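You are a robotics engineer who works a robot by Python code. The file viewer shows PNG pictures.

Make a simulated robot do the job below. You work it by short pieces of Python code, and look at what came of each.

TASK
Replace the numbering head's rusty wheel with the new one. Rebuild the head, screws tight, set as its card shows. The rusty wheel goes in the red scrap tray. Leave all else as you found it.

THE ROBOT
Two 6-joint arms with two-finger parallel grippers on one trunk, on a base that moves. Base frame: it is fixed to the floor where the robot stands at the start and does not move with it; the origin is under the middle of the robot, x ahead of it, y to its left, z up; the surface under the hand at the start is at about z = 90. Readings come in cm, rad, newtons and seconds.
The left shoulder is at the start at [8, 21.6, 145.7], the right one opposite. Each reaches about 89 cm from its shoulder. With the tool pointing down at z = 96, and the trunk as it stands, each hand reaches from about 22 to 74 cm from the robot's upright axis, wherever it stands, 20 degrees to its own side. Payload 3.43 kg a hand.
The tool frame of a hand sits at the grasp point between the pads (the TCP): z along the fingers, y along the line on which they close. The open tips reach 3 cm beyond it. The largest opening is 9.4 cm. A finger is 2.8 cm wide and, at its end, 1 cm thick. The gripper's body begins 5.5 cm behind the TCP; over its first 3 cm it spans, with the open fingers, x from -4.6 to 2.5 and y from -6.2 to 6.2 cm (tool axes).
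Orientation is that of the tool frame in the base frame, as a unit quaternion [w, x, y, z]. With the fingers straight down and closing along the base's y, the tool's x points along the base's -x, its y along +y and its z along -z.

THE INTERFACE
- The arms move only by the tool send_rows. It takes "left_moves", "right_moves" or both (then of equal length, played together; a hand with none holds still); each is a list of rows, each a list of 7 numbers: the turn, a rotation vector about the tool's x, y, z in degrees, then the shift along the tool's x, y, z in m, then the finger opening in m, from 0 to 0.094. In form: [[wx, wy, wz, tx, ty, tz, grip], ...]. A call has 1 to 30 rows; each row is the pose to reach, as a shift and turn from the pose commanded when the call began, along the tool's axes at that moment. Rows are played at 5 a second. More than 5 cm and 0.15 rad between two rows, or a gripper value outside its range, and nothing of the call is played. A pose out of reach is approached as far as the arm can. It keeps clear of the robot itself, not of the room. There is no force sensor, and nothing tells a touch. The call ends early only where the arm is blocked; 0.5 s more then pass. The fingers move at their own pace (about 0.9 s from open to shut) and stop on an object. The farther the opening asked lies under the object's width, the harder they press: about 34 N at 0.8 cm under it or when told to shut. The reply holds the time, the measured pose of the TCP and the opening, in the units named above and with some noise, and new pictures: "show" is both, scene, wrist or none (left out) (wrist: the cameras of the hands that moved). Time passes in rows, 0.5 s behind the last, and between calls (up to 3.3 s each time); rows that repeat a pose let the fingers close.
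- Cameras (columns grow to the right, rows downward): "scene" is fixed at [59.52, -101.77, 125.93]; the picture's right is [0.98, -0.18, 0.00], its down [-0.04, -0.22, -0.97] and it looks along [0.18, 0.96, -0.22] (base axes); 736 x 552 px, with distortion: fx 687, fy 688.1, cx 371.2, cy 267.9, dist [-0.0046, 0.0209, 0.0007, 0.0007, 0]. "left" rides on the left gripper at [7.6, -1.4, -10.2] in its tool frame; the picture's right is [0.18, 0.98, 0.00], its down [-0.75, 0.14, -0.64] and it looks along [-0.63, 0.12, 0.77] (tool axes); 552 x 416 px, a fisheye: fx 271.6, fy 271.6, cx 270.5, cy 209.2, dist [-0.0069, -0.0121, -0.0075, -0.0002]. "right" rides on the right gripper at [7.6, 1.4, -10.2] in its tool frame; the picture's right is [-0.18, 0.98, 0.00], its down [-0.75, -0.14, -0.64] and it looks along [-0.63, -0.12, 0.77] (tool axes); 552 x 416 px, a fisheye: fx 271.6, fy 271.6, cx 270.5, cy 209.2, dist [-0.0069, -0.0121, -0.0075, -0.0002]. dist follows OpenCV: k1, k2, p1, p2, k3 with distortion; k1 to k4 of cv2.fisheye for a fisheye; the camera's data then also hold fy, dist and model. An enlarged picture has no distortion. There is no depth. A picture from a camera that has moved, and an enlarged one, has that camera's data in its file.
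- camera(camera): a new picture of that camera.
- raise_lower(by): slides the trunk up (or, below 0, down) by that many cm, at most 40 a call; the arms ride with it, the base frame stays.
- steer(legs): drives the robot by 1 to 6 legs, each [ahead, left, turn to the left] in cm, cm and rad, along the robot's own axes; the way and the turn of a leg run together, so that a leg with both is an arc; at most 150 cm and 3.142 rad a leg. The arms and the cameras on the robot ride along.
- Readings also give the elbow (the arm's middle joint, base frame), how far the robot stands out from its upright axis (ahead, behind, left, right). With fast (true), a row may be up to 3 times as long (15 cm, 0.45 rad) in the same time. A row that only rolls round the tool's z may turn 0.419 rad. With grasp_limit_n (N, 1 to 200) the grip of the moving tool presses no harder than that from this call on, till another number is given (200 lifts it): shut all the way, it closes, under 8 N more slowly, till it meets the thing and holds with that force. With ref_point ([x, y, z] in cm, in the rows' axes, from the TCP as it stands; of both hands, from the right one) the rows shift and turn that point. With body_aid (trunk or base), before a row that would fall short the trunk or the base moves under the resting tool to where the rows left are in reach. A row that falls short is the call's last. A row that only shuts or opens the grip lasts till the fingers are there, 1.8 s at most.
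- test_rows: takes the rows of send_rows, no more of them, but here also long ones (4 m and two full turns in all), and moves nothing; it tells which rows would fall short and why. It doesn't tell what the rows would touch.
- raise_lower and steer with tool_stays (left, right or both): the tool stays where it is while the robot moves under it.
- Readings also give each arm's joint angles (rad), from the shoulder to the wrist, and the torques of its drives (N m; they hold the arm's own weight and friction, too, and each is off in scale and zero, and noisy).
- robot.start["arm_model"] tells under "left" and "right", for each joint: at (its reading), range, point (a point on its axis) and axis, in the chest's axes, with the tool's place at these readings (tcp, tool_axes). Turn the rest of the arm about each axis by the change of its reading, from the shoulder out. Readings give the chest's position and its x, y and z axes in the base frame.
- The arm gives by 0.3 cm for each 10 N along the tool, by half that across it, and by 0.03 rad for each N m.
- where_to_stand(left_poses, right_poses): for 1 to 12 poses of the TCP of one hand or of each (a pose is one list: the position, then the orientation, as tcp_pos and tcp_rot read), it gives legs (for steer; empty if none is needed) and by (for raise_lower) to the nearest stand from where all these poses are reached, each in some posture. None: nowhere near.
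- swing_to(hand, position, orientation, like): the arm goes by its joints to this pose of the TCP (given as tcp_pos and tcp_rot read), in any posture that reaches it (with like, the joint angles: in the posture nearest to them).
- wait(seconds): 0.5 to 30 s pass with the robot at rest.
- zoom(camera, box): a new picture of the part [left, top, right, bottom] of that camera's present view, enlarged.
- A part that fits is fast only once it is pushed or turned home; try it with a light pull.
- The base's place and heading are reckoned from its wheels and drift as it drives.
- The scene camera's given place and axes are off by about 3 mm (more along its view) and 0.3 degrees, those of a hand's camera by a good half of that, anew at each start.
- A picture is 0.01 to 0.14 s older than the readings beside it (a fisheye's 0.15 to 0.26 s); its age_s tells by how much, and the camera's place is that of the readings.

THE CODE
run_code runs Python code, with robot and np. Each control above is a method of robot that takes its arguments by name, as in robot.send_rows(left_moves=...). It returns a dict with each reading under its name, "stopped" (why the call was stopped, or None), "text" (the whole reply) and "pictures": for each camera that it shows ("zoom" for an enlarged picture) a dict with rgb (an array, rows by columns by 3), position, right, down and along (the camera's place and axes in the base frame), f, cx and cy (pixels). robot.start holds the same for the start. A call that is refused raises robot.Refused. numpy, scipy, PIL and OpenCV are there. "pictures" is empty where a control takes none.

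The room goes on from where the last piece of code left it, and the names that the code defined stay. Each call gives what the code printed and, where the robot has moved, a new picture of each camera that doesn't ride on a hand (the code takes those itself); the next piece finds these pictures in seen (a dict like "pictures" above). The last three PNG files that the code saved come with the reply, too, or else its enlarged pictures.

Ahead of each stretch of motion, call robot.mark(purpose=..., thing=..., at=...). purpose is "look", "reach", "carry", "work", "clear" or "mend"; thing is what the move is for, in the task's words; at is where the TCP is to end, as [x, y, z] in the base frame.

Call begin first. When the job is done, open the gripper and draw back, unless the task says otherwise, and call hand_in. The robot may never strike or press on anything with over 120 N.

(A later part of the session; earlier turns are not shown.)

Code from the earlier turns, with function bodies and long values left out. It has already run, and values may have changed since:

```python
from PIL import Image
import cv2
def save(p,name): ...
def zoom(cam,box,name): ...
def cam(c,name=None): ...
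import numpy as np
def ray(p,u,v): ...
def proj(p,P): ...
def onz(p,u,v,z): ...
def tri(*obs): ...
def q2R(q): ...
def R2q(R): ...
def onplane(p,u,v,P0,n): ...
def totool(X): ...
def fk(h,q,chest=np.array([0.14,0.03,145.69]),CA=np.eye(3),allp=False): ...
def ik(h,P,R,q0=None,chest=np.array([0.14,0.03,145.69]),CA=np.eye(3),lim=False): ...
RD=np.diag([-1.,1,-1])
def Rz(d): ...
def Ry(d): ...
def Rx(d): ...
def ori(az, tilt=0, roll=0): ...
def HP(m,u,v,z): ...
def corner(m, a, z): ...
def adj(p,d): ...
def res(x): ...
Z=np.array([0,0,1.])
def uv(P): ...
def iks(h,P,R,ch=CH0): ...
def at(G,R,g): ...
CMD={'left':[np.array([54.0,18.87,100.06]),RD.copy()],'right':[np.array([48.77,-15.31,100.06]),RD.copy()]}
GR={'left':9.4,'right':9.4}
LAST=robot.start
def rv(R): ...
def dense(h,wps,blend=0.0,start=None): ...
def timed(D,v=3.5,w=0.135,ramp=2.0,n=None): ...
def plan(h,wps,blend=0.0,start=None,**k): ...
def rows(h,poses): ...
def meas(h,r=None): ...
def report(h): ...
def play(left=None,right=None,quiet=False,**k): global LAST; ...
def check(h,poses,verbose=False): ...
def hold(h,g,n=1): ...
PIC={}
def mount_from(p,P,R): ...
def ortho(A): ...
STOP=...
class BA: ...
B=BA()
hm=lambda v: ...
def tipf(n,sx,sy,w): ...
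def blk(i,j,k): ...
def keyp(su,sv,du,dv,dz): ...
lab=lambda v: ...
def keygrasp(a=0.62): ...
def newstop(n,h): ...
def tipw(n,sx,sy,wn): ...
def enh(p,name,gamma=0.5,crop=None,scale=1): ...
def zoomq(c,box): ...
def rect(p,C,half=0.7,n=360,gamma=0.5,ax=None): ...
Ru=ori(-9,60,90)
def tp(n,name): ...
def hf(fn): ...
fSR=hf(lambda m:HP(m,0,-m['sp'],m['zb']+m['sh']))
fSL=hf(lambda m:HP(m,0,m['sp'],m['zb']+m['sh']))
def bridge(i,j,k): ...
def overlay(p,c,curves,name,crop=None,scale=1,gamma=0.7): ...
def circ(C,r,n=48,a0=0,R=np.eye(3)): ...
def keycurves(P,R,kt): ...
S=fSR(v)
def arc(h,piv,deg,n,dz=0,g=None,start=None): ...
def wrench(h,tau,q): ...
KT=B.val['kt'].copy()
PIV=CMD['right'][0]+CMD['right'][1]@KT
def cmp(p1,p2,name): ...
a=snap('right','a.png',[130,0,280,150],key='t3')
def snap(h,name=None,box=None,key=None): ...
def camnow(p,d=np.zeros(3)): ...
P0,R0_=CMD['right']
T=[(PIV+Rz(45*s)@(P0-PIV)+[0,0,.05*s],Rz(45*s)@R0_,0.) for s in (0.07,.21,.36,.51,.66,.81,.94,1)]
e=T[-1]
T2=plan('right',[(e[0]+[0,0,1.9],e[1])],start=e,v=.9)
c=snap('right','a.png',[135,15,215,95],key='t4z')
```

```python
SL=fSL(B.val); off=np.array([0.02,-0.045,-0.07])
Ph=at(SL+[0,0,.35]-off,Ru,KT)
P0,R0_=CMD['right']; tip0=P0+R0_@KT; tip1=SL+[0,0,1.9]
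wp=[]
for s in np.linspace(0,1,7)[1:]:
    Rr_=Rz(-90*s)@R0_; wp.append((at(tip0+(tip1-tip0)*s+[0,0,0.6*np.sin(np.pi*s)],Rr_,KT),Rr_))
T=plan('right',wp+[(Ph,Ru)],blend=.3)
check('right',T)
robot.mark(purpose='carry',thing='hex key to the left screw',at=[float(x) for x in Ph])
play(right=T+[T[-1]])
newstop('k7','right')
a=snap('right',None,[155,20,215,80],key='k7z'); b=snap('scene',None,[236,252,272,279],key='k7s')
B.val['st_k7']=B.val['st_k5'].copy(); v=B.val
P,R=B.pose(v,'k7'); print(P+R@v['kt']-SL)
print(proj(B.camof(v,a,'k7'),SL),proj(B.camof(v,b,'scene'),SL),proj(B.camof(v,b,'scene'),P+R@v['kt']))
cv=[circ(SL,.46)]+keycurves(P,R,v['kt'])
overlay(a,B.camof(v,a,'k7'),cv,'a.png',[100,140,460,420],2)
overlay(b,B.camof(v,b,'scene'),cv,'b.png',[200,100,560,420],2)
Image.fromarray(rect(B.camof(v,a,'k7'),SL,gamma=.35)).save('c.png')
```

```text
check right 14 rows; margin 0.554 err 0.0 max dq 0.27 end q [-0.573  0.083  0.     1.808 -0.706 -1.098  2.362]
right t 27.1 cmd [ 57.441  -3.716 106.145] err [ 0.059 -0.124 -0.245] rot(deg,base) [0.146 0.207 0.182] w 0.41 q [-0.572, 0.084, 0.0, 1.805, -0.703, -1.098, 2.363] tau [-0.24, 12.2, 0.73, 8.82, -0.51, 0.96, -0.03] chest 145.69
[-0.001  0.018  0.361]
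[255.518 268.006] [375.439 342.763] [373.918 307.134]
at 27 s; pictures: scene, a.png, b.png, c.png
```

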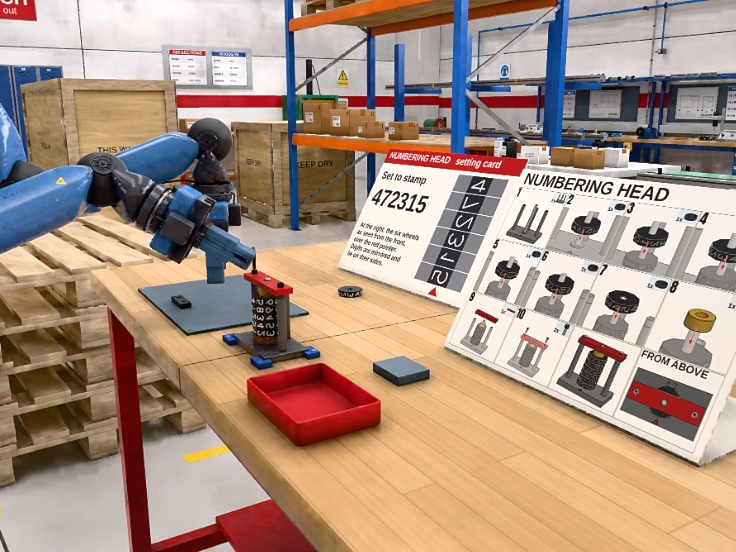

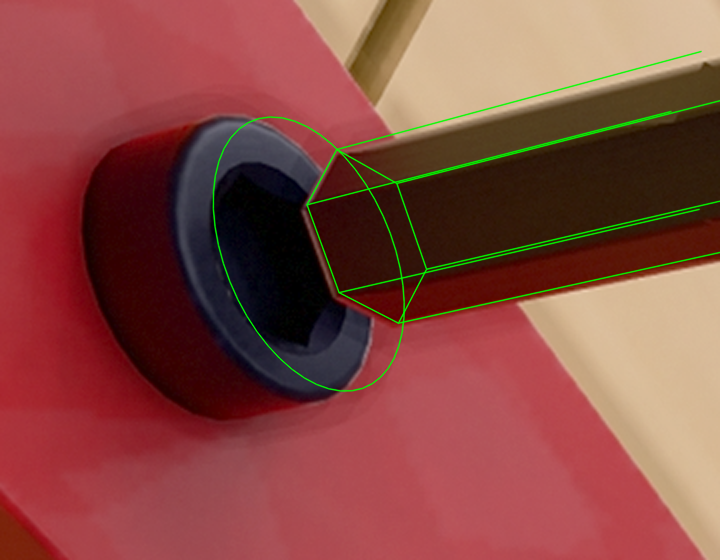

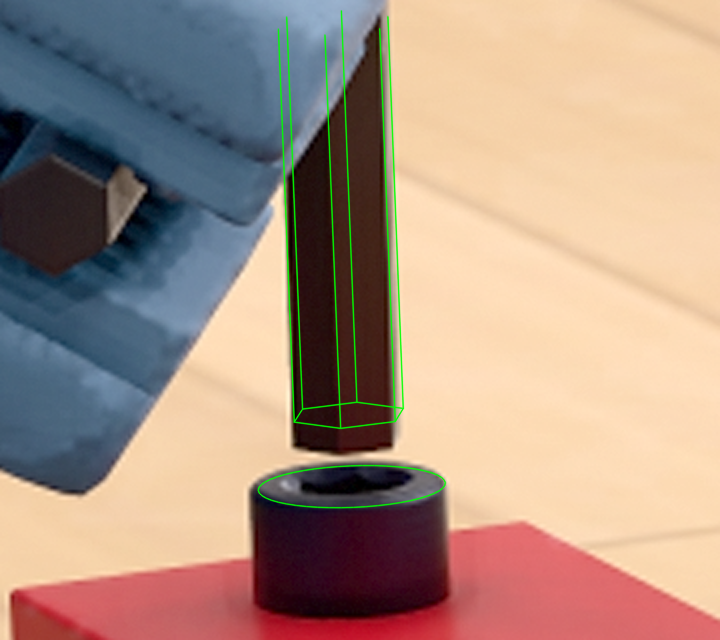

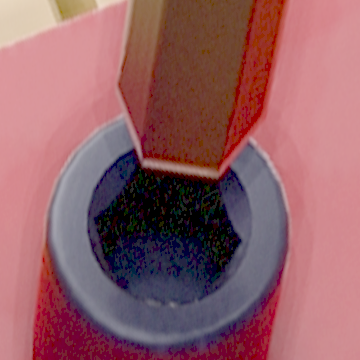

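```python
def settle(s=0.5):
    global LAST
    LAST=robot.wait(seconds=s); return LAST
settle(); report('right')
STOP['k7']['meas']=meas('right')
a=snap('right',None,[155,20,215,80],key='k7z'); b=snap('scene',None,[236,252,272,279],key='k7s')
overlay(a,B.camof(v,a,'k7'),cv,'a.png',[100,140,460,420],2)
overlay(b,B.camof(v,b,'scene'),cv,'b.png',[200,100,560,420],2)
```

```text
right t 27.6 cmd [ 57.441  -3.716 106.145] err [ 0.079 -0.114 -0.215] rot(deg,base) [0.146 0.207 0.182] w 0.41 q [-0.572, 0.084, 0.0, 1.806, -0.702, -1.098, 2.361] tau [-0.73, 11.85, 0.64, 8.61, -0.54, 0.91, -0.03] chest 145.69
at 28 s; pictures: scene, a.png, b.png
```

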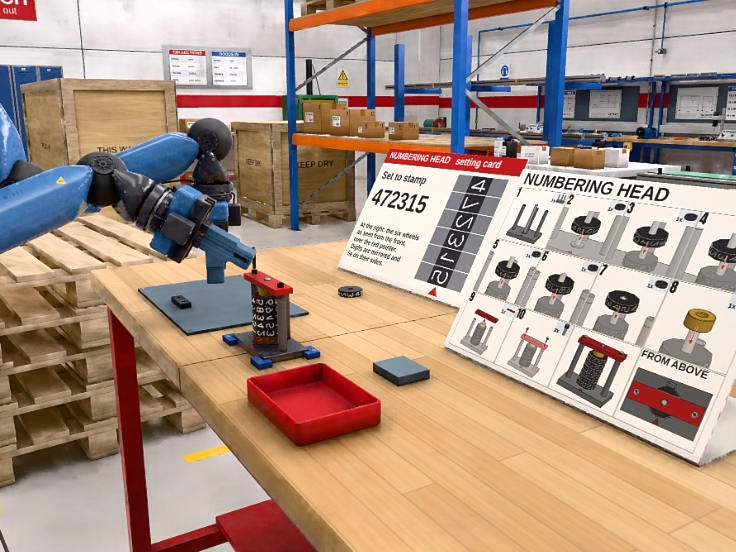

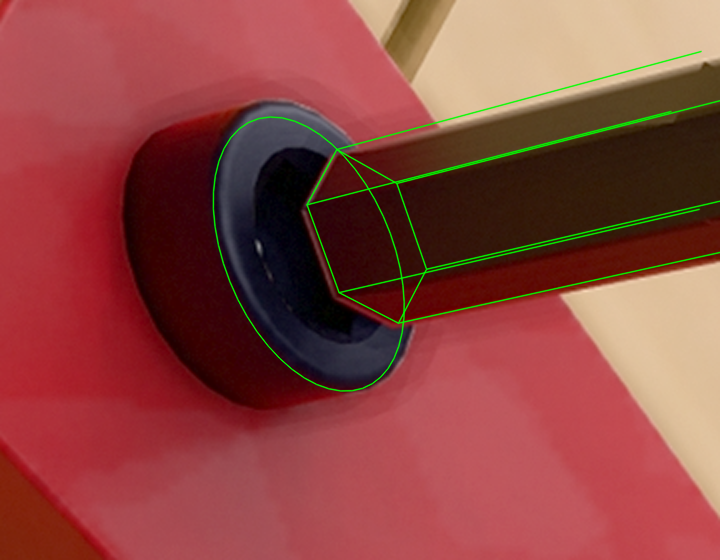

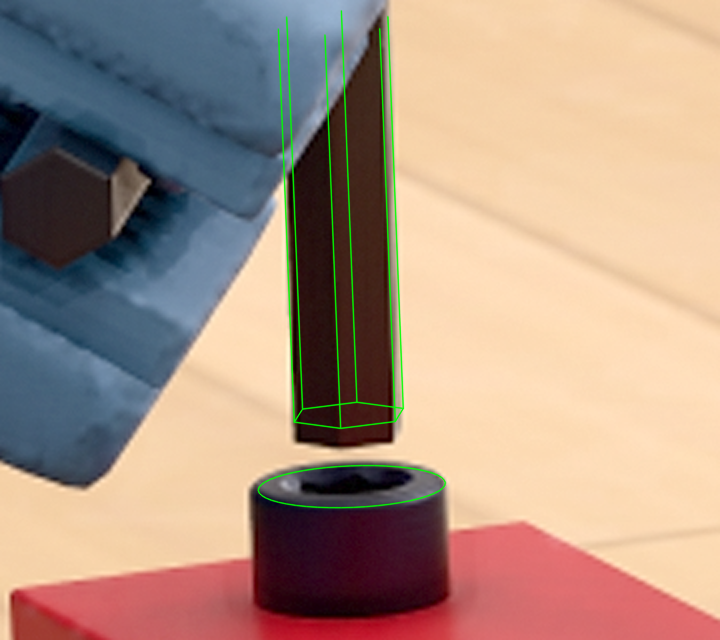

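```python
lagdir={'k2':ori(21,30,-90)[:,2],'k4':-Z,'k5':-Z}
for n in lagdir: B.add('lag_'+n,[0.1],0.2)
new=[]
for o in B.obs:
    p,n,fn,px,sig,tag=o
    if n=='k1' and tag!='tip': continue
    if n in('k1','k2') and tag=='tip': sig=4
    if n=='scene' and tag=='tip': sig=4
    if n in lagdir and tag not in('tip','kt'):
        fn=(lambda v,fn=fn,n=n:fn(v)+v['lag_'+n][0]*lagdir[n])
    new.append((p,n,fn,px,sig,tag))
B.obs=new
B.add('kt2',KT,0.3); B.extra.append(lambda v:(v['kt2']-v['kt'])/.04)
B.see(PIC['k7z'],'k7',fSL,(259,263.5),1,'SL');B.see(PIC['k7z'],'k7',tp('k7','kt2'),(283.5,259.3),1,'kt')
B.see(PIC['k7s'],'scene',fSL,(375.2,342.5),1,'SL');B.see(PIC['k7s'],'scene',tp('k7','kt2'),(372.5,316.5),1,'kt')
B.solve(show=['scene','m_','kt','st_k7','lag','head','fg','zt'])
v=B.val;P,R=B.pose(v,'k7');SL=fSL(v); e=P+R@v['kt2']-SL; print(e)
```

```text
big 47 scene key [570. 250.] [ 4.146 -0.744]
scene [-0.15   0.071 -0.224 -0.001  0.001  0.   ] +- [0.218 0.282 0.177 0.001 0.001 0.002]
m_right [-0.064  0.169  0.054 -0.002 -0.     0.   ] +- [0.06  0.047 0.093 0.003 0.003 0.002]
m_left [ 0.127  0.042 -0.03   0.001  0.002 -0.001] +- [0.115 0.111 0.1   0.003 0.003 0.003]
fg [1.344 0.079 2.887] +- [0.022 0.02  0.076]
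head [ 62.161  -1.19   21.01  100.867   6.003   1.385   0.87    4.901   0.585  91.282   6.197   3.529   2.395  98.648   1.183 101.142] +- [0.064 0.056 0.135 0.06  0.026 0.008 0.014 0.023 0.011 0.065 0.041 0.021 0.018 0.06  0.005 0.062]
zt [90.102] +- [0.08]
kt [ 7.503 -2.824  3.69 ] +- [0.047 0.029 0.083]
st_k7 [ 0.052 -0.049 -0.114  0.002  0.002  0.002] +- [0.038 0.043 0.045 0.002 0.002 0.002]
lag_k2 [0.] +- [0.078]
lag_k4 [0.028] +- [0.036]
lag_k5 [0.065] +- [0.023]
kt2 [ 7.495 -2.841  3.69 ] +- [0.047 0.031 0.086]
[-0.006 -0.013  0.281]
at 28 s; pictures: none, as the robot has not moved
```

```python
KT=B.val['kt2'].copy()
P0,R0_=CMD['right']; Pn=P0+[0.005,0.01,-0.66]
robot.mark(purpose='work',thing='hex key into the left screw',at=[float(x) for x in Pn])
play(right=plan('right',[(Pn,R0_)],v=0.25))
KEY_IN_L=(Pn.copy(),R0_.copy())
a=snap('right',None,[155,20,215,80]); b=snap('scene',None,[236,252,272,279])
P,R=Pn+B.val['st_k7'][:3],B.pose(v,'k7')[1]
cv=[circ(SL,.46)]+keycurves(P,R,KT)
overlay(a,B.camof(v,a,'x',(P,R),'right'),cv,'a.png',[100,140,460,420],2)
overlay(b,B.camof(v,b,'scene'),cv,'b.png',[200,100,560,420],2)
```

```text
right t 29.0 cmd [ 57.446  -3.706 105.485] err [-0.026  0.006  0.025] rot(deg,base) [ 0.189  0.092 -0.071] w 0.41 q [-0.574, 0.08, 0.0, 1.792, -0.712, -1.086, 2.377] tau [-1.29, 11.12, 0.79, 8.26, -0.52, 0.84, -0.01] chest 145.69
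at 29 s; pictures: scene, a.png, b.png
```

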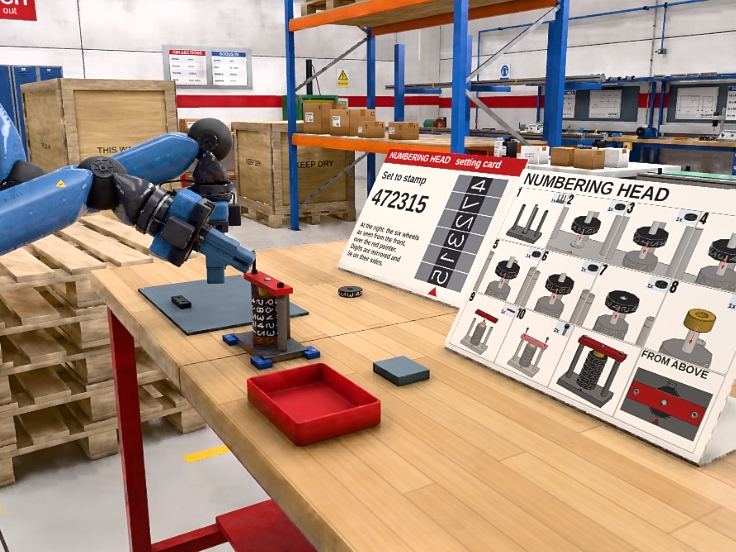

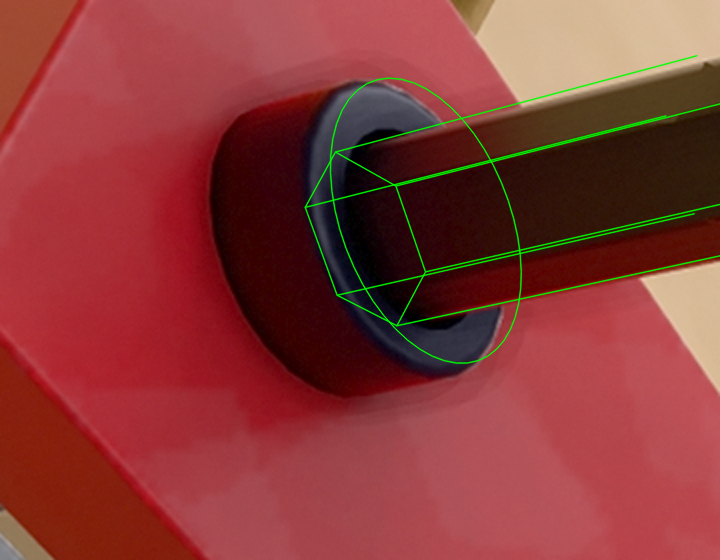

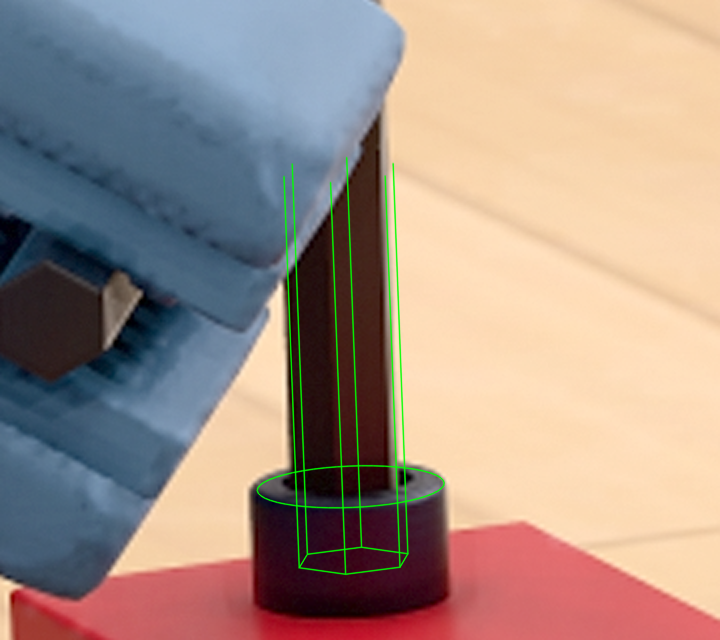

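```python
P0,R0_=CMD['right']; PIV=P0+R0_@KT
ss=[.015,.05,.1,.17,.26,.35,.44,.53,.62,.71,.8,.89,.96,1]
T=[(PIV+Rz(90*s)@(P0-PIV)+[0,0,-.03+.04*s],Rz(90*s)@R0_,0.) for s in ss]
check('right',T)
e=T[-1]
T2=plan('right',[(e[0]+[0,0,2.0],e[1])],start=e,v=.9)
Ppark=np.array([44,-25,103.]);Rpark=ori(68,62,90)
print(iks('right',Ppark,Rpark))
robot.mark(purpose='work',thing='left screw: loosen with the hex key',at=[float(x) for x in e[0]])
play(right=T)
robot.mark(purpose='clear',thing='hex key out of the left screw',at=[float(x) for x in T2[-1][0]])
play(right=T2)
c=snap('right','a.png',[135,15,215,95])
Image.fromarray(rect(camnow(c,np.array([0,0,-.2])),SL,gamma=.35,half=.9)).save('b.png')
```

```text
check right 14 rows; margin 0.64 err 0.0 max dq 0.28 end q [-0.08   0.661  0.     0.912  1.035 -1.368  0.122]
(array([ 0.605,  0.001,  0.   ,  1.784,  1.12 , -1.864,  0.092]), 'ok', np.float64(0.14))
right t 32.2 cmd [ 67.497   0.494 105.495] err [ 0.073  0.066 -0.025] rot(deg,base) [ 0.044 -0.391  0.034] w 0.41 q [-0.08, 0.654, 0.0, 0.925, 1.035, -1.367, 0.122] tau [-2.34, 17.92, 0.7, 7.0, 1.24, -0.59, 0.03] chest 145.59
right t 33.4 cmd [ 67.497   0.494 107.495] err [0.043 0.046 0.055] rot(deg,base) [-0.039 -0.17  -0.111] w 0.41 q [-0.08, 0.651, 0.0, 0.993, 1.023, -1.4, 0.183] tau [-0.48, 20.7, 0.7, 7.75, 1.17, 0.26, -0.03] chest 145.63
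at 33 s; pictures: scene, a.png, b.png
```

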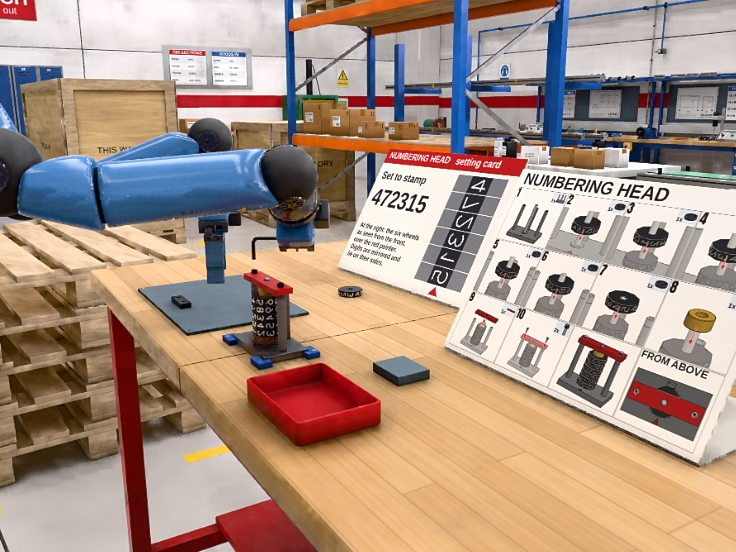

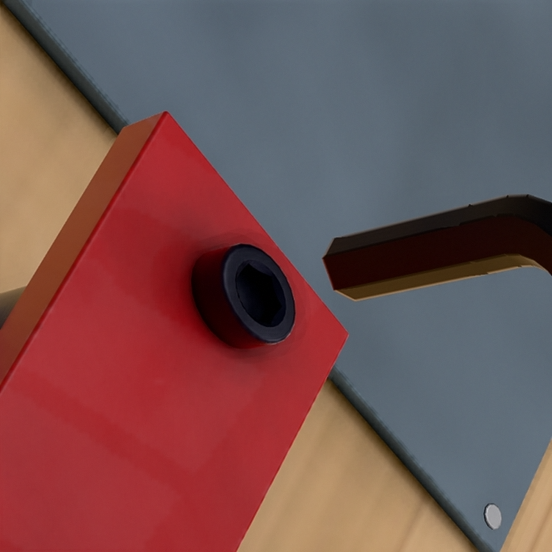

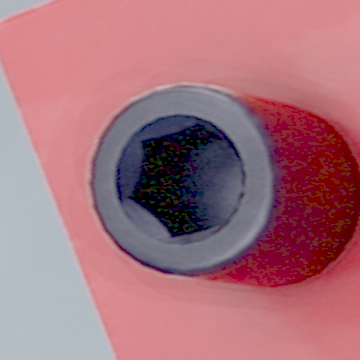

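```python
P0,R0_=CMD['right']
Ppark=np.array([45,-25,103.5]);Rpark=ori(66,64,90)
TR=plan('right',[([60,-10,109],ori(72,62,90)),(Ppark,Rpark)],blend=2)
check('right',TR)
FL=2.89
def lyaw(P,j7):  # yaw of the tool-down left hand at P for a given last joint
    q,_,_=ik('left',np.array(P,float),RD,chest=np.r_[0,0,LAST['chest position'][2]]); return np.degrees(j7-q[6])
PL=np.r_[SL[:2],100.87+0.12+FL]
y0=lyaw(PL,-2.9); print(y0)
Phov=PL+[0,0,1.1]
TL=plan('left',[([58,16,104],ori(-10,8,0)@Rz(30),5),([61,9,106.5],ori(-10,4,0)@Rz(100),3),(Phov+[0,0,1.3],ori(y0+25),2.2),(Phov,ori(y0),2.2)],blend=1,w=.145)
TL=[(P,R,2.2) for P,R,g in TL]
check('left',TL)
for a_,b_ in zip(TL[::3],(TR+[TR[-1]]*30)[::3]): print(a_[0],b_[0])
```

```text
check right 12 rows; margin 0.182 err 0.0 max dq 0.15 end q [ 0.601  0.008  0.     1.774  1.151 -1.825  0.115]
-185.28352655770567
check left 25 rows; margin 0.066 err 0.0 max dq 0.14 end q [-0.333  0.628  0.     1.279  0.    -1.907 -2.9  ]
[ 54.199  18.727 100.256] [ 66.994  -0.21  107.596]
[ 56.384  17.159 102.408] [ 61.453  -7.94  108.67 ]
[ 58.337  15.215 104.28 ] [ 54.53  -15.47  106.994]
[ 59.376  12.789 105.147] [ 47.382 -22.618 104.374]
[ 60.416  10.363 106.013] [ 45.  -25.  103.5]
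[ 60.874   7.815 106.454] [ 45.  -25.  103.5]
[ 60.587   5.11  106.348] [ 45.  -25.  103.5]
[ 60.403   3.386 105.822] [ 45.  -25.  103.5]
[ 60.403   3.386 104.98 ] [ 45.  -25.  103.5]
at 33 s; pictures: none, as the robot has not moved
```

```python
robot.mark(purpose='reach',thing='left screw (right hand draws back with the hex key)',at=[float(x) for x in PL])
play(left=TL,right=TR); settle(); report('left')
newstop('s1','left'); newstop('park','right')
a=snap('left','a.png',[215,110,325,210],key='s1f')
b=snap('scene','b.png',[225,235,305,295],key='s1s')
p=snap('right',key='park'); c=B.camof(B.val,p,'park'); u0,v0=proj(c,[62.2,-1.2,99]); print(u0,v0)
c=snap('right','c.png',[u0-75,v0-75,u0+75,v0+75],key='s1r')
```

```text
left t 38.7 cmd [ 60.403   3.386 104.98 ] err [-0.013 -0.086  0.   ] rot(deg,base) [0.125 0.224 0.011] w 2.22 q [-0.335, 0.632, 0.0, 1.272, 0.0, -1.906, -2.899] tau [-1.22, 20.21, 0.03, 7.47, -0.16, -0.26, -0.14] chest 145.63
right t 38.7 cmd [ 45.  -25.  103.5] err [-0.05  0.07 -0.09] rot(deg,base) [ 0.093 -0.022  0.039] w 0.41 q [0.6, 0.005, 0.0, 1.775, 1.152, -1.822, 0.113] tau [-0.72, 9.43, 0.62, 7.53, 1.19, 0.23, 0.02] chest 145.63
left t 39.2 cmd [ 60.403   3.386 104.98 ] err [-0.033 -0.076  0.01 ] rot(deg,base) [0.    0.    0.125] w 2.22 q [-0.335, 0.63, 0.0, 1.274, 0.0, -1.908, -2.897] tau [-1.1, 20.38, -0.2, 6.83, -0.12, -0.02, -0.07] chest 145.63
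334.04616463262516 105.2327904068906
at 39 s; pictures: scene, a.png, b.png, c.png
```

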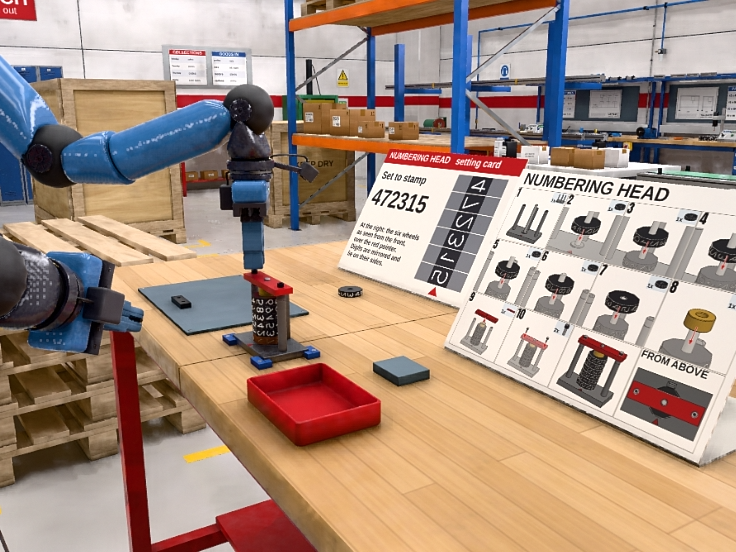

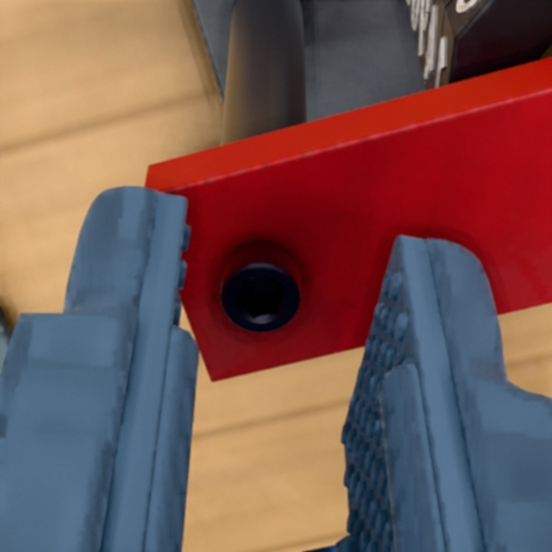

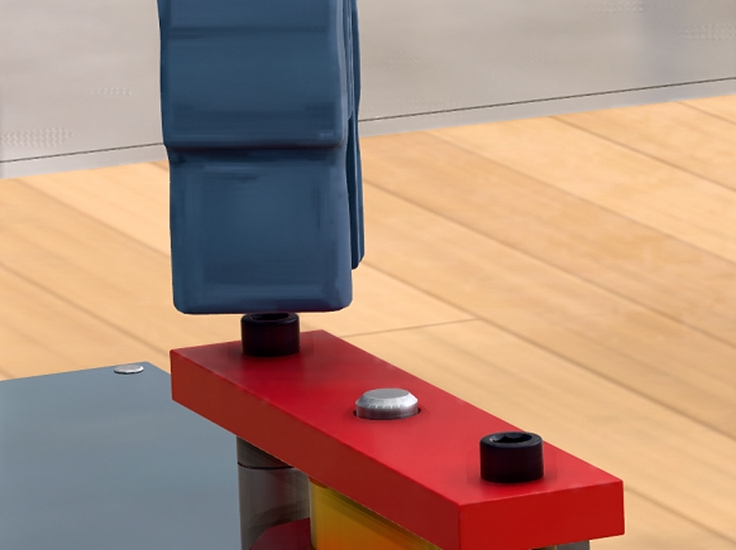

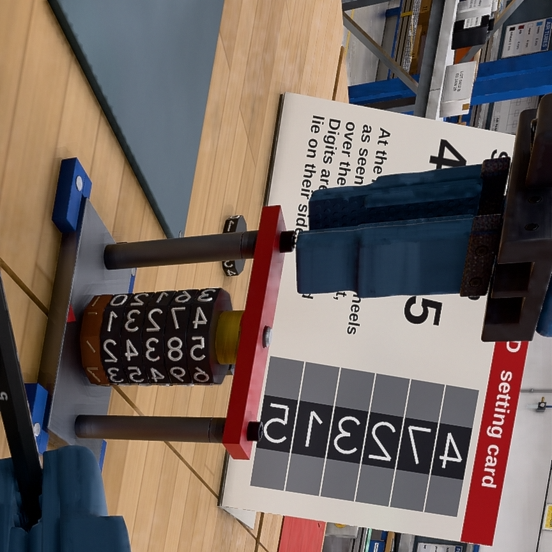

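```python
cp=B.camof(B.val,PIC['park'],'park')
def rbox(X,half):
    u0,v0=proj(cp,X); return [u0-half,v0-half,u0+half,v0+half]
r1=snap('right','a.png',rbox([60.4,3.4,102],25),key='s1r1')
r2=snap('right','b.png',rbox([62.2,-1.2,96],50),key='s1r2')
r3=snap('right','c.png',rbox([79.4,27.5,90.5],20),key='s1r3')
for z in (r1,r2,r3): print(z['f'])
```

```text
1954.2
1166.8
2059.2
at 39 s; pictures: a.png, b.png, c.png
```

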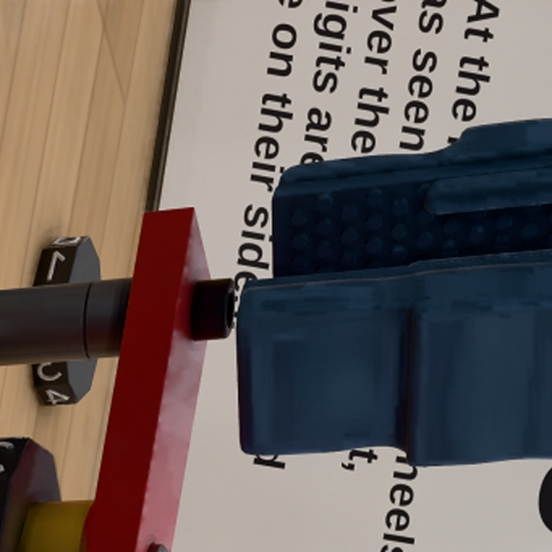

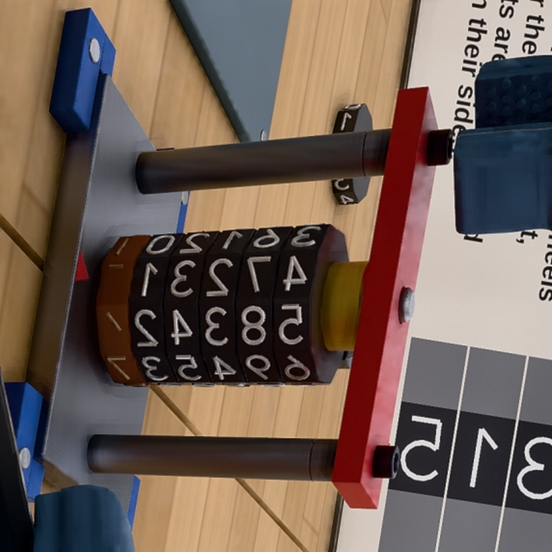

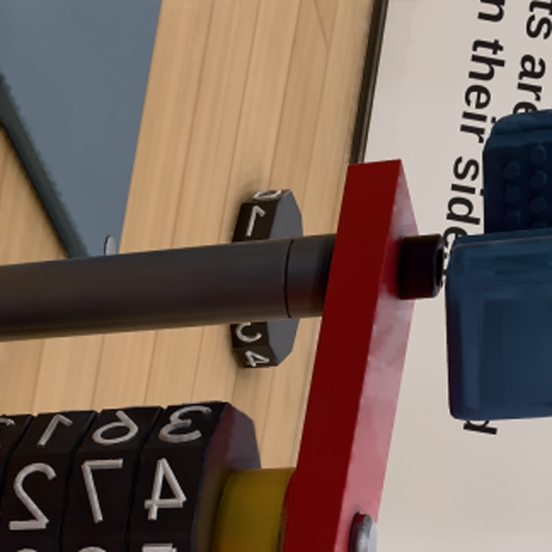

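```python
Image.fromarray(cv2.resize(np.asarray(PIC['s1r']['rgb'])[250:540,40:500][:,::-1].copy(),None,fx=2,fy=2,interpolation=cv2.INTER_CUBIC)).save('a.png')
a=PIC['s1f']
B.see(a,'s1',tipf('s1',1,-1,2.2),(187,197),2,'tip');B.see(a,'s1',tipf('s1',1,1,2.2),(398,235),2,'tip')
fSLu=lambda v:fSL(v)+[0,0,.025]
B.see(a,'s1',fSLu,(260,297),1,'SL');B.see(a,'s1',bridge(-1,1,0),(211,381),1.5,'br');B.see(a,'s1',bridge(1,1,1),(149,166),1.5,'br')
def toolp(n,x): 
    def f(v):
        P,R=B.pose(v,n); return P+R@np.array([x[0],x[1],v['fg'][2]+x[2]])
    return f
B.see(PIC['s1s'],'scene',toolp('s1',[0,1.1+.6,0]),(262.8,312.5),1.5,'tipc');B.see(PIC['s1s'],'scene',fSLu,(270,318),1.5,'SL')
B.see(r1,'park',fSLu,(229,308),1,'SL');B.see(r1,'park',bridge(-1,1,0),(193,207),1.5,'br');B.see(r1,'park',bridge(-1,1,1),(144,212),1.5,'br')
B.see(r1,'park',tipf('s1',-1,-1,2.2),(274,187),4,'tip')
B.see(r2,'park',bridge(-1,1,0),(428,87),1,'br');B.see(r2,'park',bridge(-1,1,1),(398,90),1,'br');B.see(r2,'park',bridge(1,-1,0),(377,507),1.5,'br')
B.see(r2,'park',hf(lambda m:HP(m,-m['pw'],m['pl'],m['zp'])),(107,74),1.5,'pl');B.see(r2,'park',hf(lambda m:HP(m,-m['pw'],-m['pl'],m['zp'])),(43,458),1.5,'pl')
B.see(r2,'park',lambda v:fSR(v)+[0,0,.025],(395,462),1,'SR');B.see(r2,'park',hf(lambda m:HP(m,0,0,m['zs'])),(410,305),1.5,'sp')
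B.solve(show=['scene','m_','st_s1','st_park','head','fg','zt'])
v=B.val;P,R=B.pose(v,'s1');SL=fSL(v);SR=fSR(v); print(P+R[:,2]*v['fg'][2]-SL, SL,SR)
for o in B.obs[-17:]: print(o[1],o[5],o[3],proj(B.camof(B.val,o[0],o[1]),o[2](B.val))-o[3])
```

```text
big 47 scene key [570. 250.] [ 4.143 -0.575]
scene [-0.143 -0.114 -0.09  -0.001  0.001  0.001] +- [0.195 0.2   0.145 0.001 0.001 0.002]
m_right [-0.021  0.177  0.035 -0.003 -0.001  0.001] +- [0.045 0.039 0.062 0.002 0.002 0.002]
m_left [ 0.153  0.029 -0.055  0.001  0.002 -0.002] +- [0.05  0.041 0.077 0.002 0.003 0.002]
fg [1.363 0.097 2.92 ] +- [0.018 0.013 0.051]
head [ 62.145  -1.143  21.098 100.881   5.994   1.384   0.869   4.905   0.589  91.268   6.195   3.537   2.402  98.66    1.187 101.152] +- [0.034 0.032 0.113 0.045 0.015 0.007 0.012 0.014 0.01  0.052 0.028 0.019 0.017 0.046 0.005 0.048]
zt [90.112] +- [0.065]
st_s1 [-0.014 -0.077 -0.024  0.    -0.     0.001] +- [0.037 0.038 0.037 0.002 0.002 0.002]
st_park [-0.022  0.042 -0.041  0.002  0.001 -0.   ] +- [0.047 0.048 0.048 0.002 0.002 0.002]
[ 0.011 -0.123  0.565] [ 60.379   3.433 101.47 ] [ 63.91   -5.719 101.47 ]
s1 tip [398. 235.] [-1.092 -0.316]
s1 SL [260. 297.] [0.596 0.375]
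s1 br [211. 381.] [0.385 0.32 ]
s1 br [149. 166.] [-1.005 -1.629]
scene tipc [262.8 312.5] [-0.202 -1.243]
scene SL [270. 318.] [ 0.582 -0.022]
park SL [229. 308.] [-0.614  0.189]
park br [193. 207.] [ 0.173 -0.156]
park br [144. 212.] [-0.463  0.386]
park tip [274. 187.] [-4.669  9.294]
park br [428.  87.] [ 0.039 -0.673]
park br [398.  90.] [ 0.403 -0.364]
park br [377. 507.] [0.266 2.337]
park pl [107.  74.] [ 1.536 -0.904]
park pl [ 43. 458.] [-0.208 -1.155]
park SR [395. 462.] [0.321 0.047]
park sp [410. 305.] [ 0.749 -0.253]
at 39 s; pictures: a.png
```

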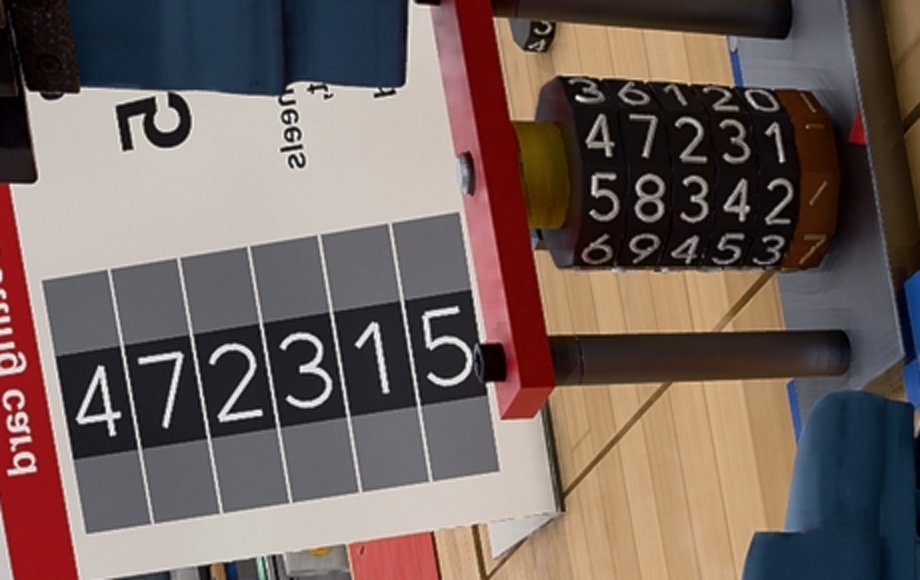

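```python
P0,R0_=CMD['left']; Pg=P0+[-0.01,0.12,-1.02]
T=plan('left',[(P0+[-0.01,0.12,-0.3],R0_),(Pg,R0_,2.2)],v=0.6)
play(left=T+[(Pg,R0_,0.)])
SS=np.r_[0.03,0.03+np.arange(1,14)*0.0715,1.0]
print(np.diff(np.r_[0,SS])*332)
def stroke(deg,dz,g,start=None):
    P0,R0=start or CMD['left']
    n=int(np.ceil(abs(deg)/23.8))+1
    ss=np.cumsum(np.r_[.5,np.ones(n-2),.5]) if n>2 else np.arange(1,n+1.); ss=ss/ss[-1]
    return [(P0+[0,0,dz*s],Rz(deg*s)@R0,g) for s in ss]
T=stroke(330,0.09,0.)
try: print(robot.test_rows(left_moves=rows('left',T))['text'])
except Exception as e: print(e)
a=snap('left','a.png',[215,110,325,210]); r=snap('right','b.png',rbox([60.4,3.4,102],25))
```

```text
left t 40.8 cmd [ 60.393   3.506 103.96 ] err [-0.023 -0.066 -0.03 ] rot(deg,base) [0.005 0.114 0.125] w 0.82 q [-0.332, 0.62, 0.0, 1.26, 0.0, -1.883, -2.899] tau [-0.85, 20.74, 0.18, 6.92, -0.3, -0.15, -0.17] chest 145.63
[ 9.96  23.738 23.738 23.738 23.738 23.738 23.738 23.738 23.738 23.738 23.738 23.738 23.738 23.738 13.446]
left hand would fall short: row 9, 10, 11, 12, 13, 14, 15 (row 9: joint 6 at its end (1 is at the shoulder); short by 0.2 cm and 2.67 rad; another posture of the arm reaches the last pose; with body_aid the robot looks for a place from which the rows are in reach)
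at 41 s; pictures: scene, a.png, b.png
```

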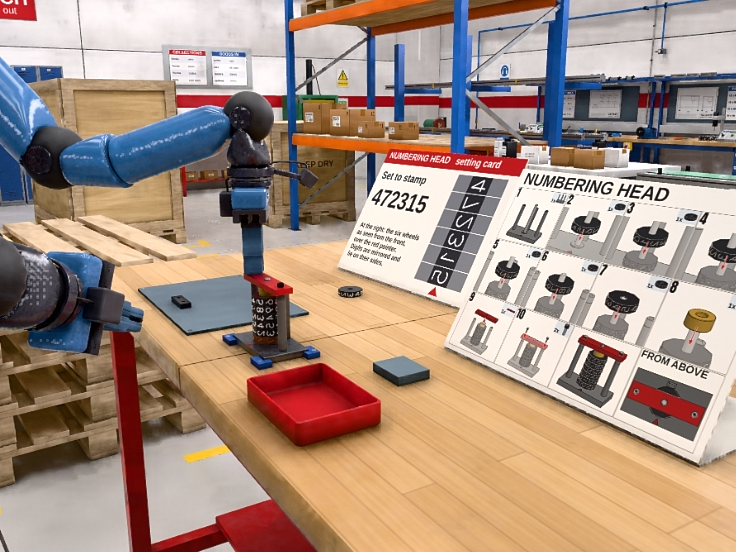

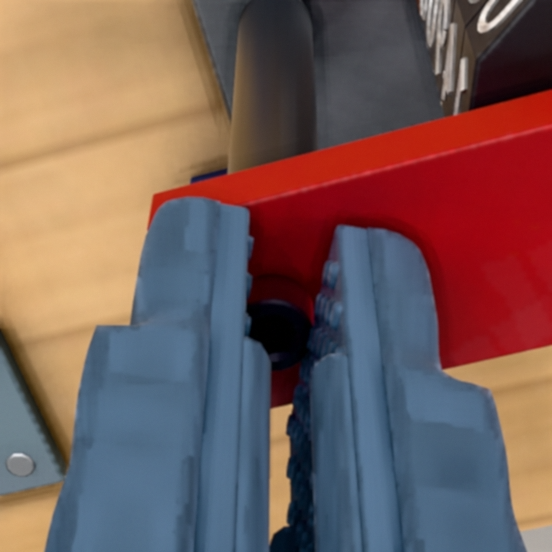

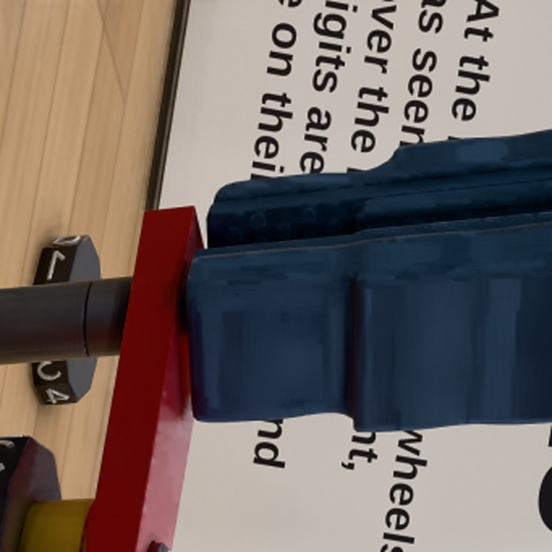

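```python
def rows(h,poses):
    P0,R0=CMD[h]; out=[]; prev=np.zeros(3)
    for P,R,g in poses:
        r=rv(R0.T@R); a=np.linalg.norm(r)
        if a>1e-6:
            c=[r*(1+k*2*np.pi/a) for k in(-1,0,1)]; r=min(c,key=lambda x:np.linalg.norm(x-prev))
        prev=r; out.append([float(x) for x in np.r_[np.round(np.degrees(r),4),np.round(R0.T@(P-P0)/100,7),min(0.094,g/100)]])
    return out
T=stroke(330,0.09,0.)
t=robot.test_rows(left_moves=rows('left',T))['text']; print(t)
if t.startswith('every'):
    robot.mark(purpose='work',thing='left screw: spin out',at=[float(x) for x in T[-1][0]])
    try: play(left=T)
    except robot.Refused as e: print('refused',e)
a=snap('left','a.png',[215,110,325,210]); r=snap('right','b.png',rbox([60.4,3.4,102],25))
```

```text
every row is in reach
left t 44.3 cmd [ 60.393   3.506 104.05 ] err [-0.013 -0.036 -0.11 ] rot(deg,base) [0.035 0.109 0.37 ] w 0.82 q [-0.332, 0.621, 0.0, 1.262, -0.002, -1.885, 2.864] tau [-1.17, 19.83, 0.0, 6.5, 0.0, 0.05, -0.08] chest 145.63
at 44 s; pictures: scene, a.png, b.png
```

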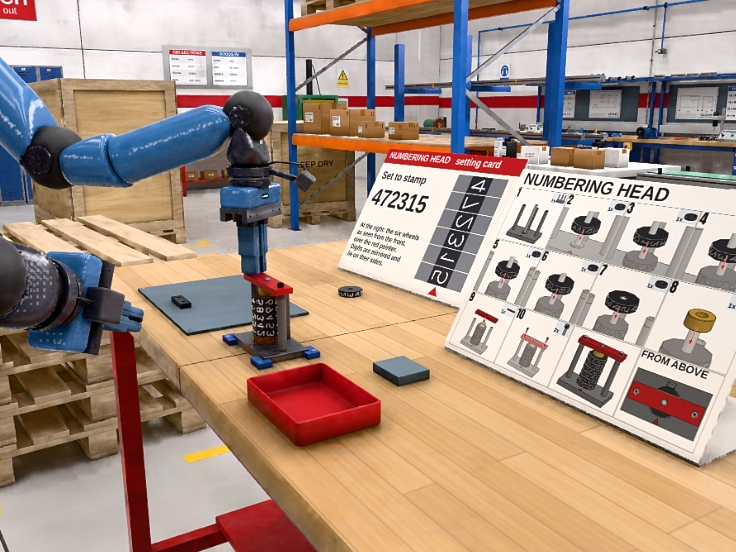

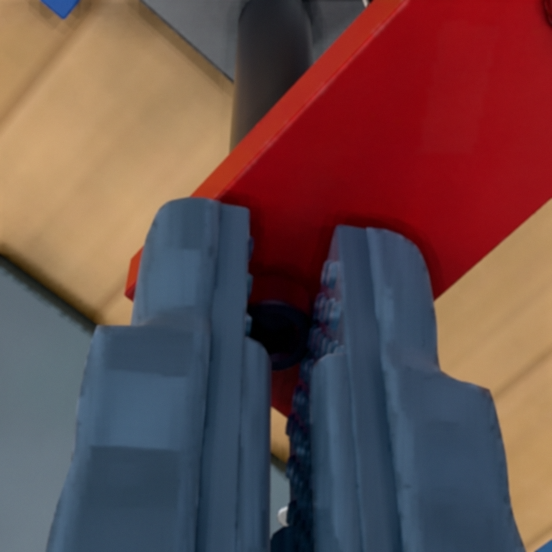

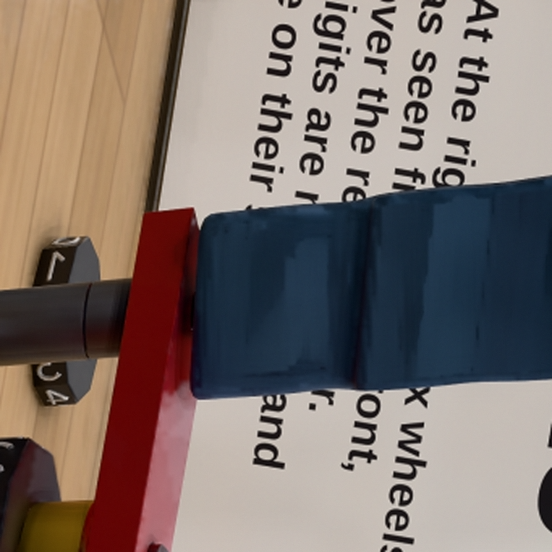

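```python
YAW0=y0
play(left=hold('left',1.9)+stroke(-57,0,1.9))
b=snap('scene','a.png',[236,252,272,279],key='sc1')
def zline(p,X,y_px,x_px):
    c=B.camof(B.val,p,'scene') if 'hand' not in p else camnow(p)
    o,r=ray(c,x_px,y_px); n=np.r_[r[:2],0]; return (o+r*((X-o)@n)/(r@n))
c=B.camof(B.val,b,'scene'); print(proj(c,SL),proj(c,SL+[0,0,.1]))
overlay(b,c,[circ(SL,.46),circ(SL-[0,0,.589],.5)],'a.png',[250,230,500,450],3)
```

```text
left t 45.9 cmd [ 60.393   3.506 104.05 ] err [ 0.057 -0.066 -0.03 ] rot(deg,base) [ 0.162 -0.003 -0.147] w 1.92 q [-0.333, 0.62, 0.0, 1.26, -0.005, -1.88, 1.861] tau [-1.58, 20.78, -0.22, 6.81, -0.1, 0.03, -0.15] chest 145.63
[374.569 342.815] [374.175 333.084]
at 46 s; pictures: scene, a.png
```

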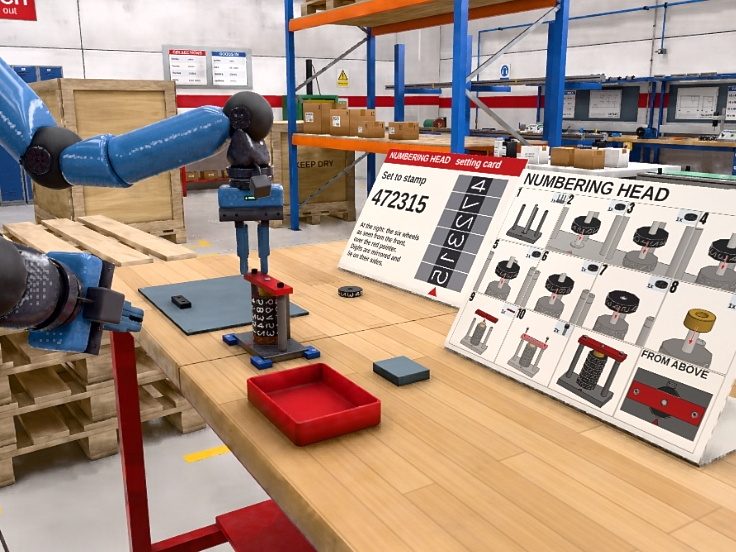

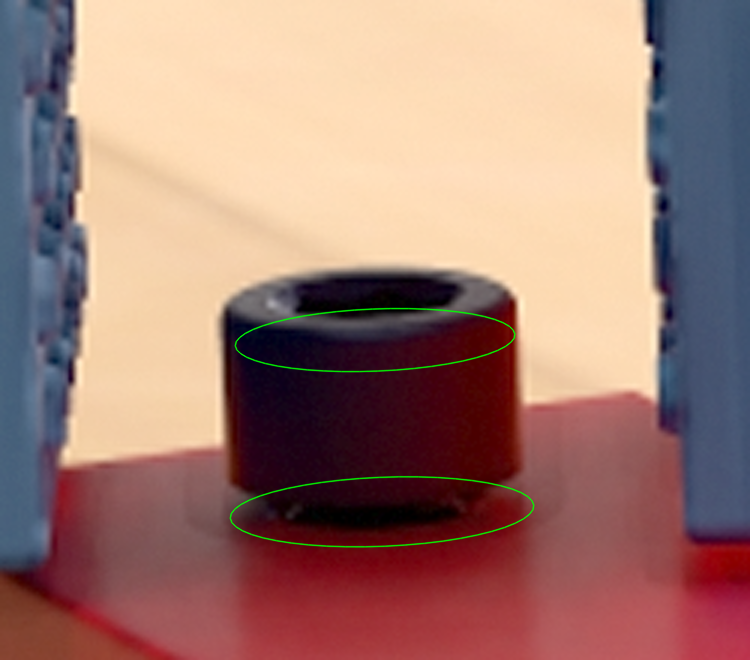

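```python
z=snap('scene','a.png',[548,300,578,340])
z=snap('scene','b.png',[515,320,555,350])
```

```text
at 46 s; pictures: a.png, b.png
```

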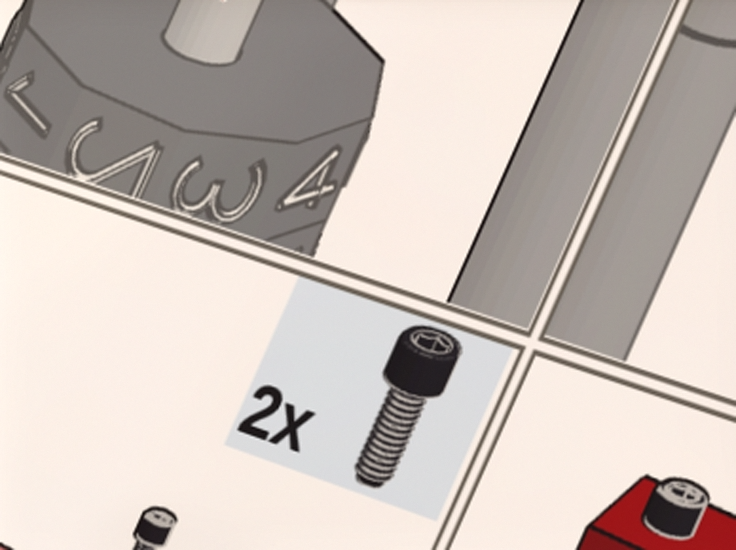

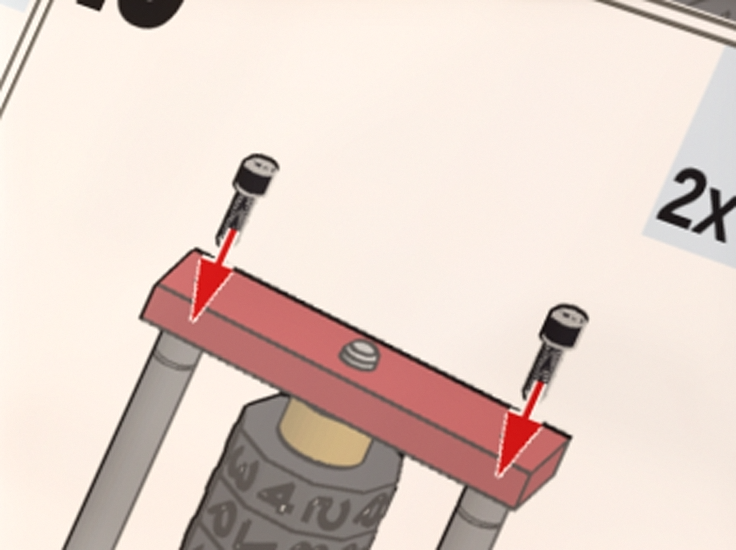

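```python
def lin(P0,R0,deg,dz,g,n=14):
    return [(P0+[0,0,dz*i/n],Rz(deg*i/n)@R0,g) for i in range(1,n+1)]
def cycle(deg,dz,back=None,dzb=0,op=1.9):
    P0,R0=CMD['left']; back=-deg if back is None else back
    T=[(P0,R0,op)] if GR['left']<0.5 else []
    T+=lin(P0,R0,back,dzb,op,n=int(np.ceil(abs(back)/23.7))); P1,R1,_=T[-1]
    T+=[(P1,R1,0.)]+lin(P1,R1,deg,dz,0.,n=int(np.ceil(abs(deg)/23.7)))
    return T
robot.mark(purpose='work',thing='left screw: spin out',at=[float(x) for x in CMD['left'][0]+[0,0,.46]])
play(left=cycle(330,.092,back=-273))
for i in range(4): play(left=cycle(330,.092))
a=snap('left','a.png',[215,110,325,210]); b=snap('scene',None,[236,252,272,279])
c=B.camof(B.val,b,'scene')
overlay(b,c,[circ(SL+[0,0,.575-.589],.5),circ(SL-[0,0,.589],.5)],'b.png',[200,150,550,450],2)
```

```text
left t 52.6 cmd [ 60.393   3.506 104.142] err [ 0.107  0.044 -0.142] rot(deg,base) [-0.035 -0.109  0.008] w 0.87 q [-0.332, 0.62, 0.0, 1.264, 0.002, -1.881, 2.857] tau [-1.47, 21.44, -0.18, 8.11, -0.44, 0.26, -0.14] chest 145.63
left t 60.2 cmd [ 60.393   3.506 104.234] err [ 0.017  0.004 -0.084] rot(deg,base) [-0.149  0.288  0.261] w 0.83 q [-0.33, 0.621, 0.0, 1.264, 0.003, -1.888, 2.862] tau [-0.09, 21.07, -0.47, 7.64, -0.52, -0.25, -0.11] chest 145.63
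left t 67.7 cmd [ 60.393   3.506 104.326] err [-0.023 -0.046 -0.076] rot(deg,base) [-0.109  0.035  0.117] w 0.88 q [-0.332, 0.62, 0.0, 1.269, 0.0, -1.888, 2.861] tau [-1.58, 19.3, -0.01, 7.28, -0.33, 0.02, -0.08] chest 145.63
left t 75.7 cmd [ 60.393   3.506 104.418] err [-0.013 -0.036 -0.158] rot(deg,base) [0.069 0.218 0.008] w 0.84 q [-0.332, 0.623, 0.0, 1.265, 0.0, -1.892, 2.857] tau [-1.23, 23.43, 0.11, 8.39, -0.16, 0.04, -0.15] chest 145.63
left t 84.0 cmd [ 60.393   3.506 104.51 ] err [ 0.037 -0.006 -0.03 ] rot(deg,base) [-0.293  0.213 -0.101] w 0.88 q [-0.33, 0.627, 0.0, 1.262, 0.005, -1.894, 2.855] tau [-1.13, 20.53, -0.08, 7.03, -0.23, 0.07, -0.21] chest 145.63
at 84 s; pictures: scene, a.png, b.png
```

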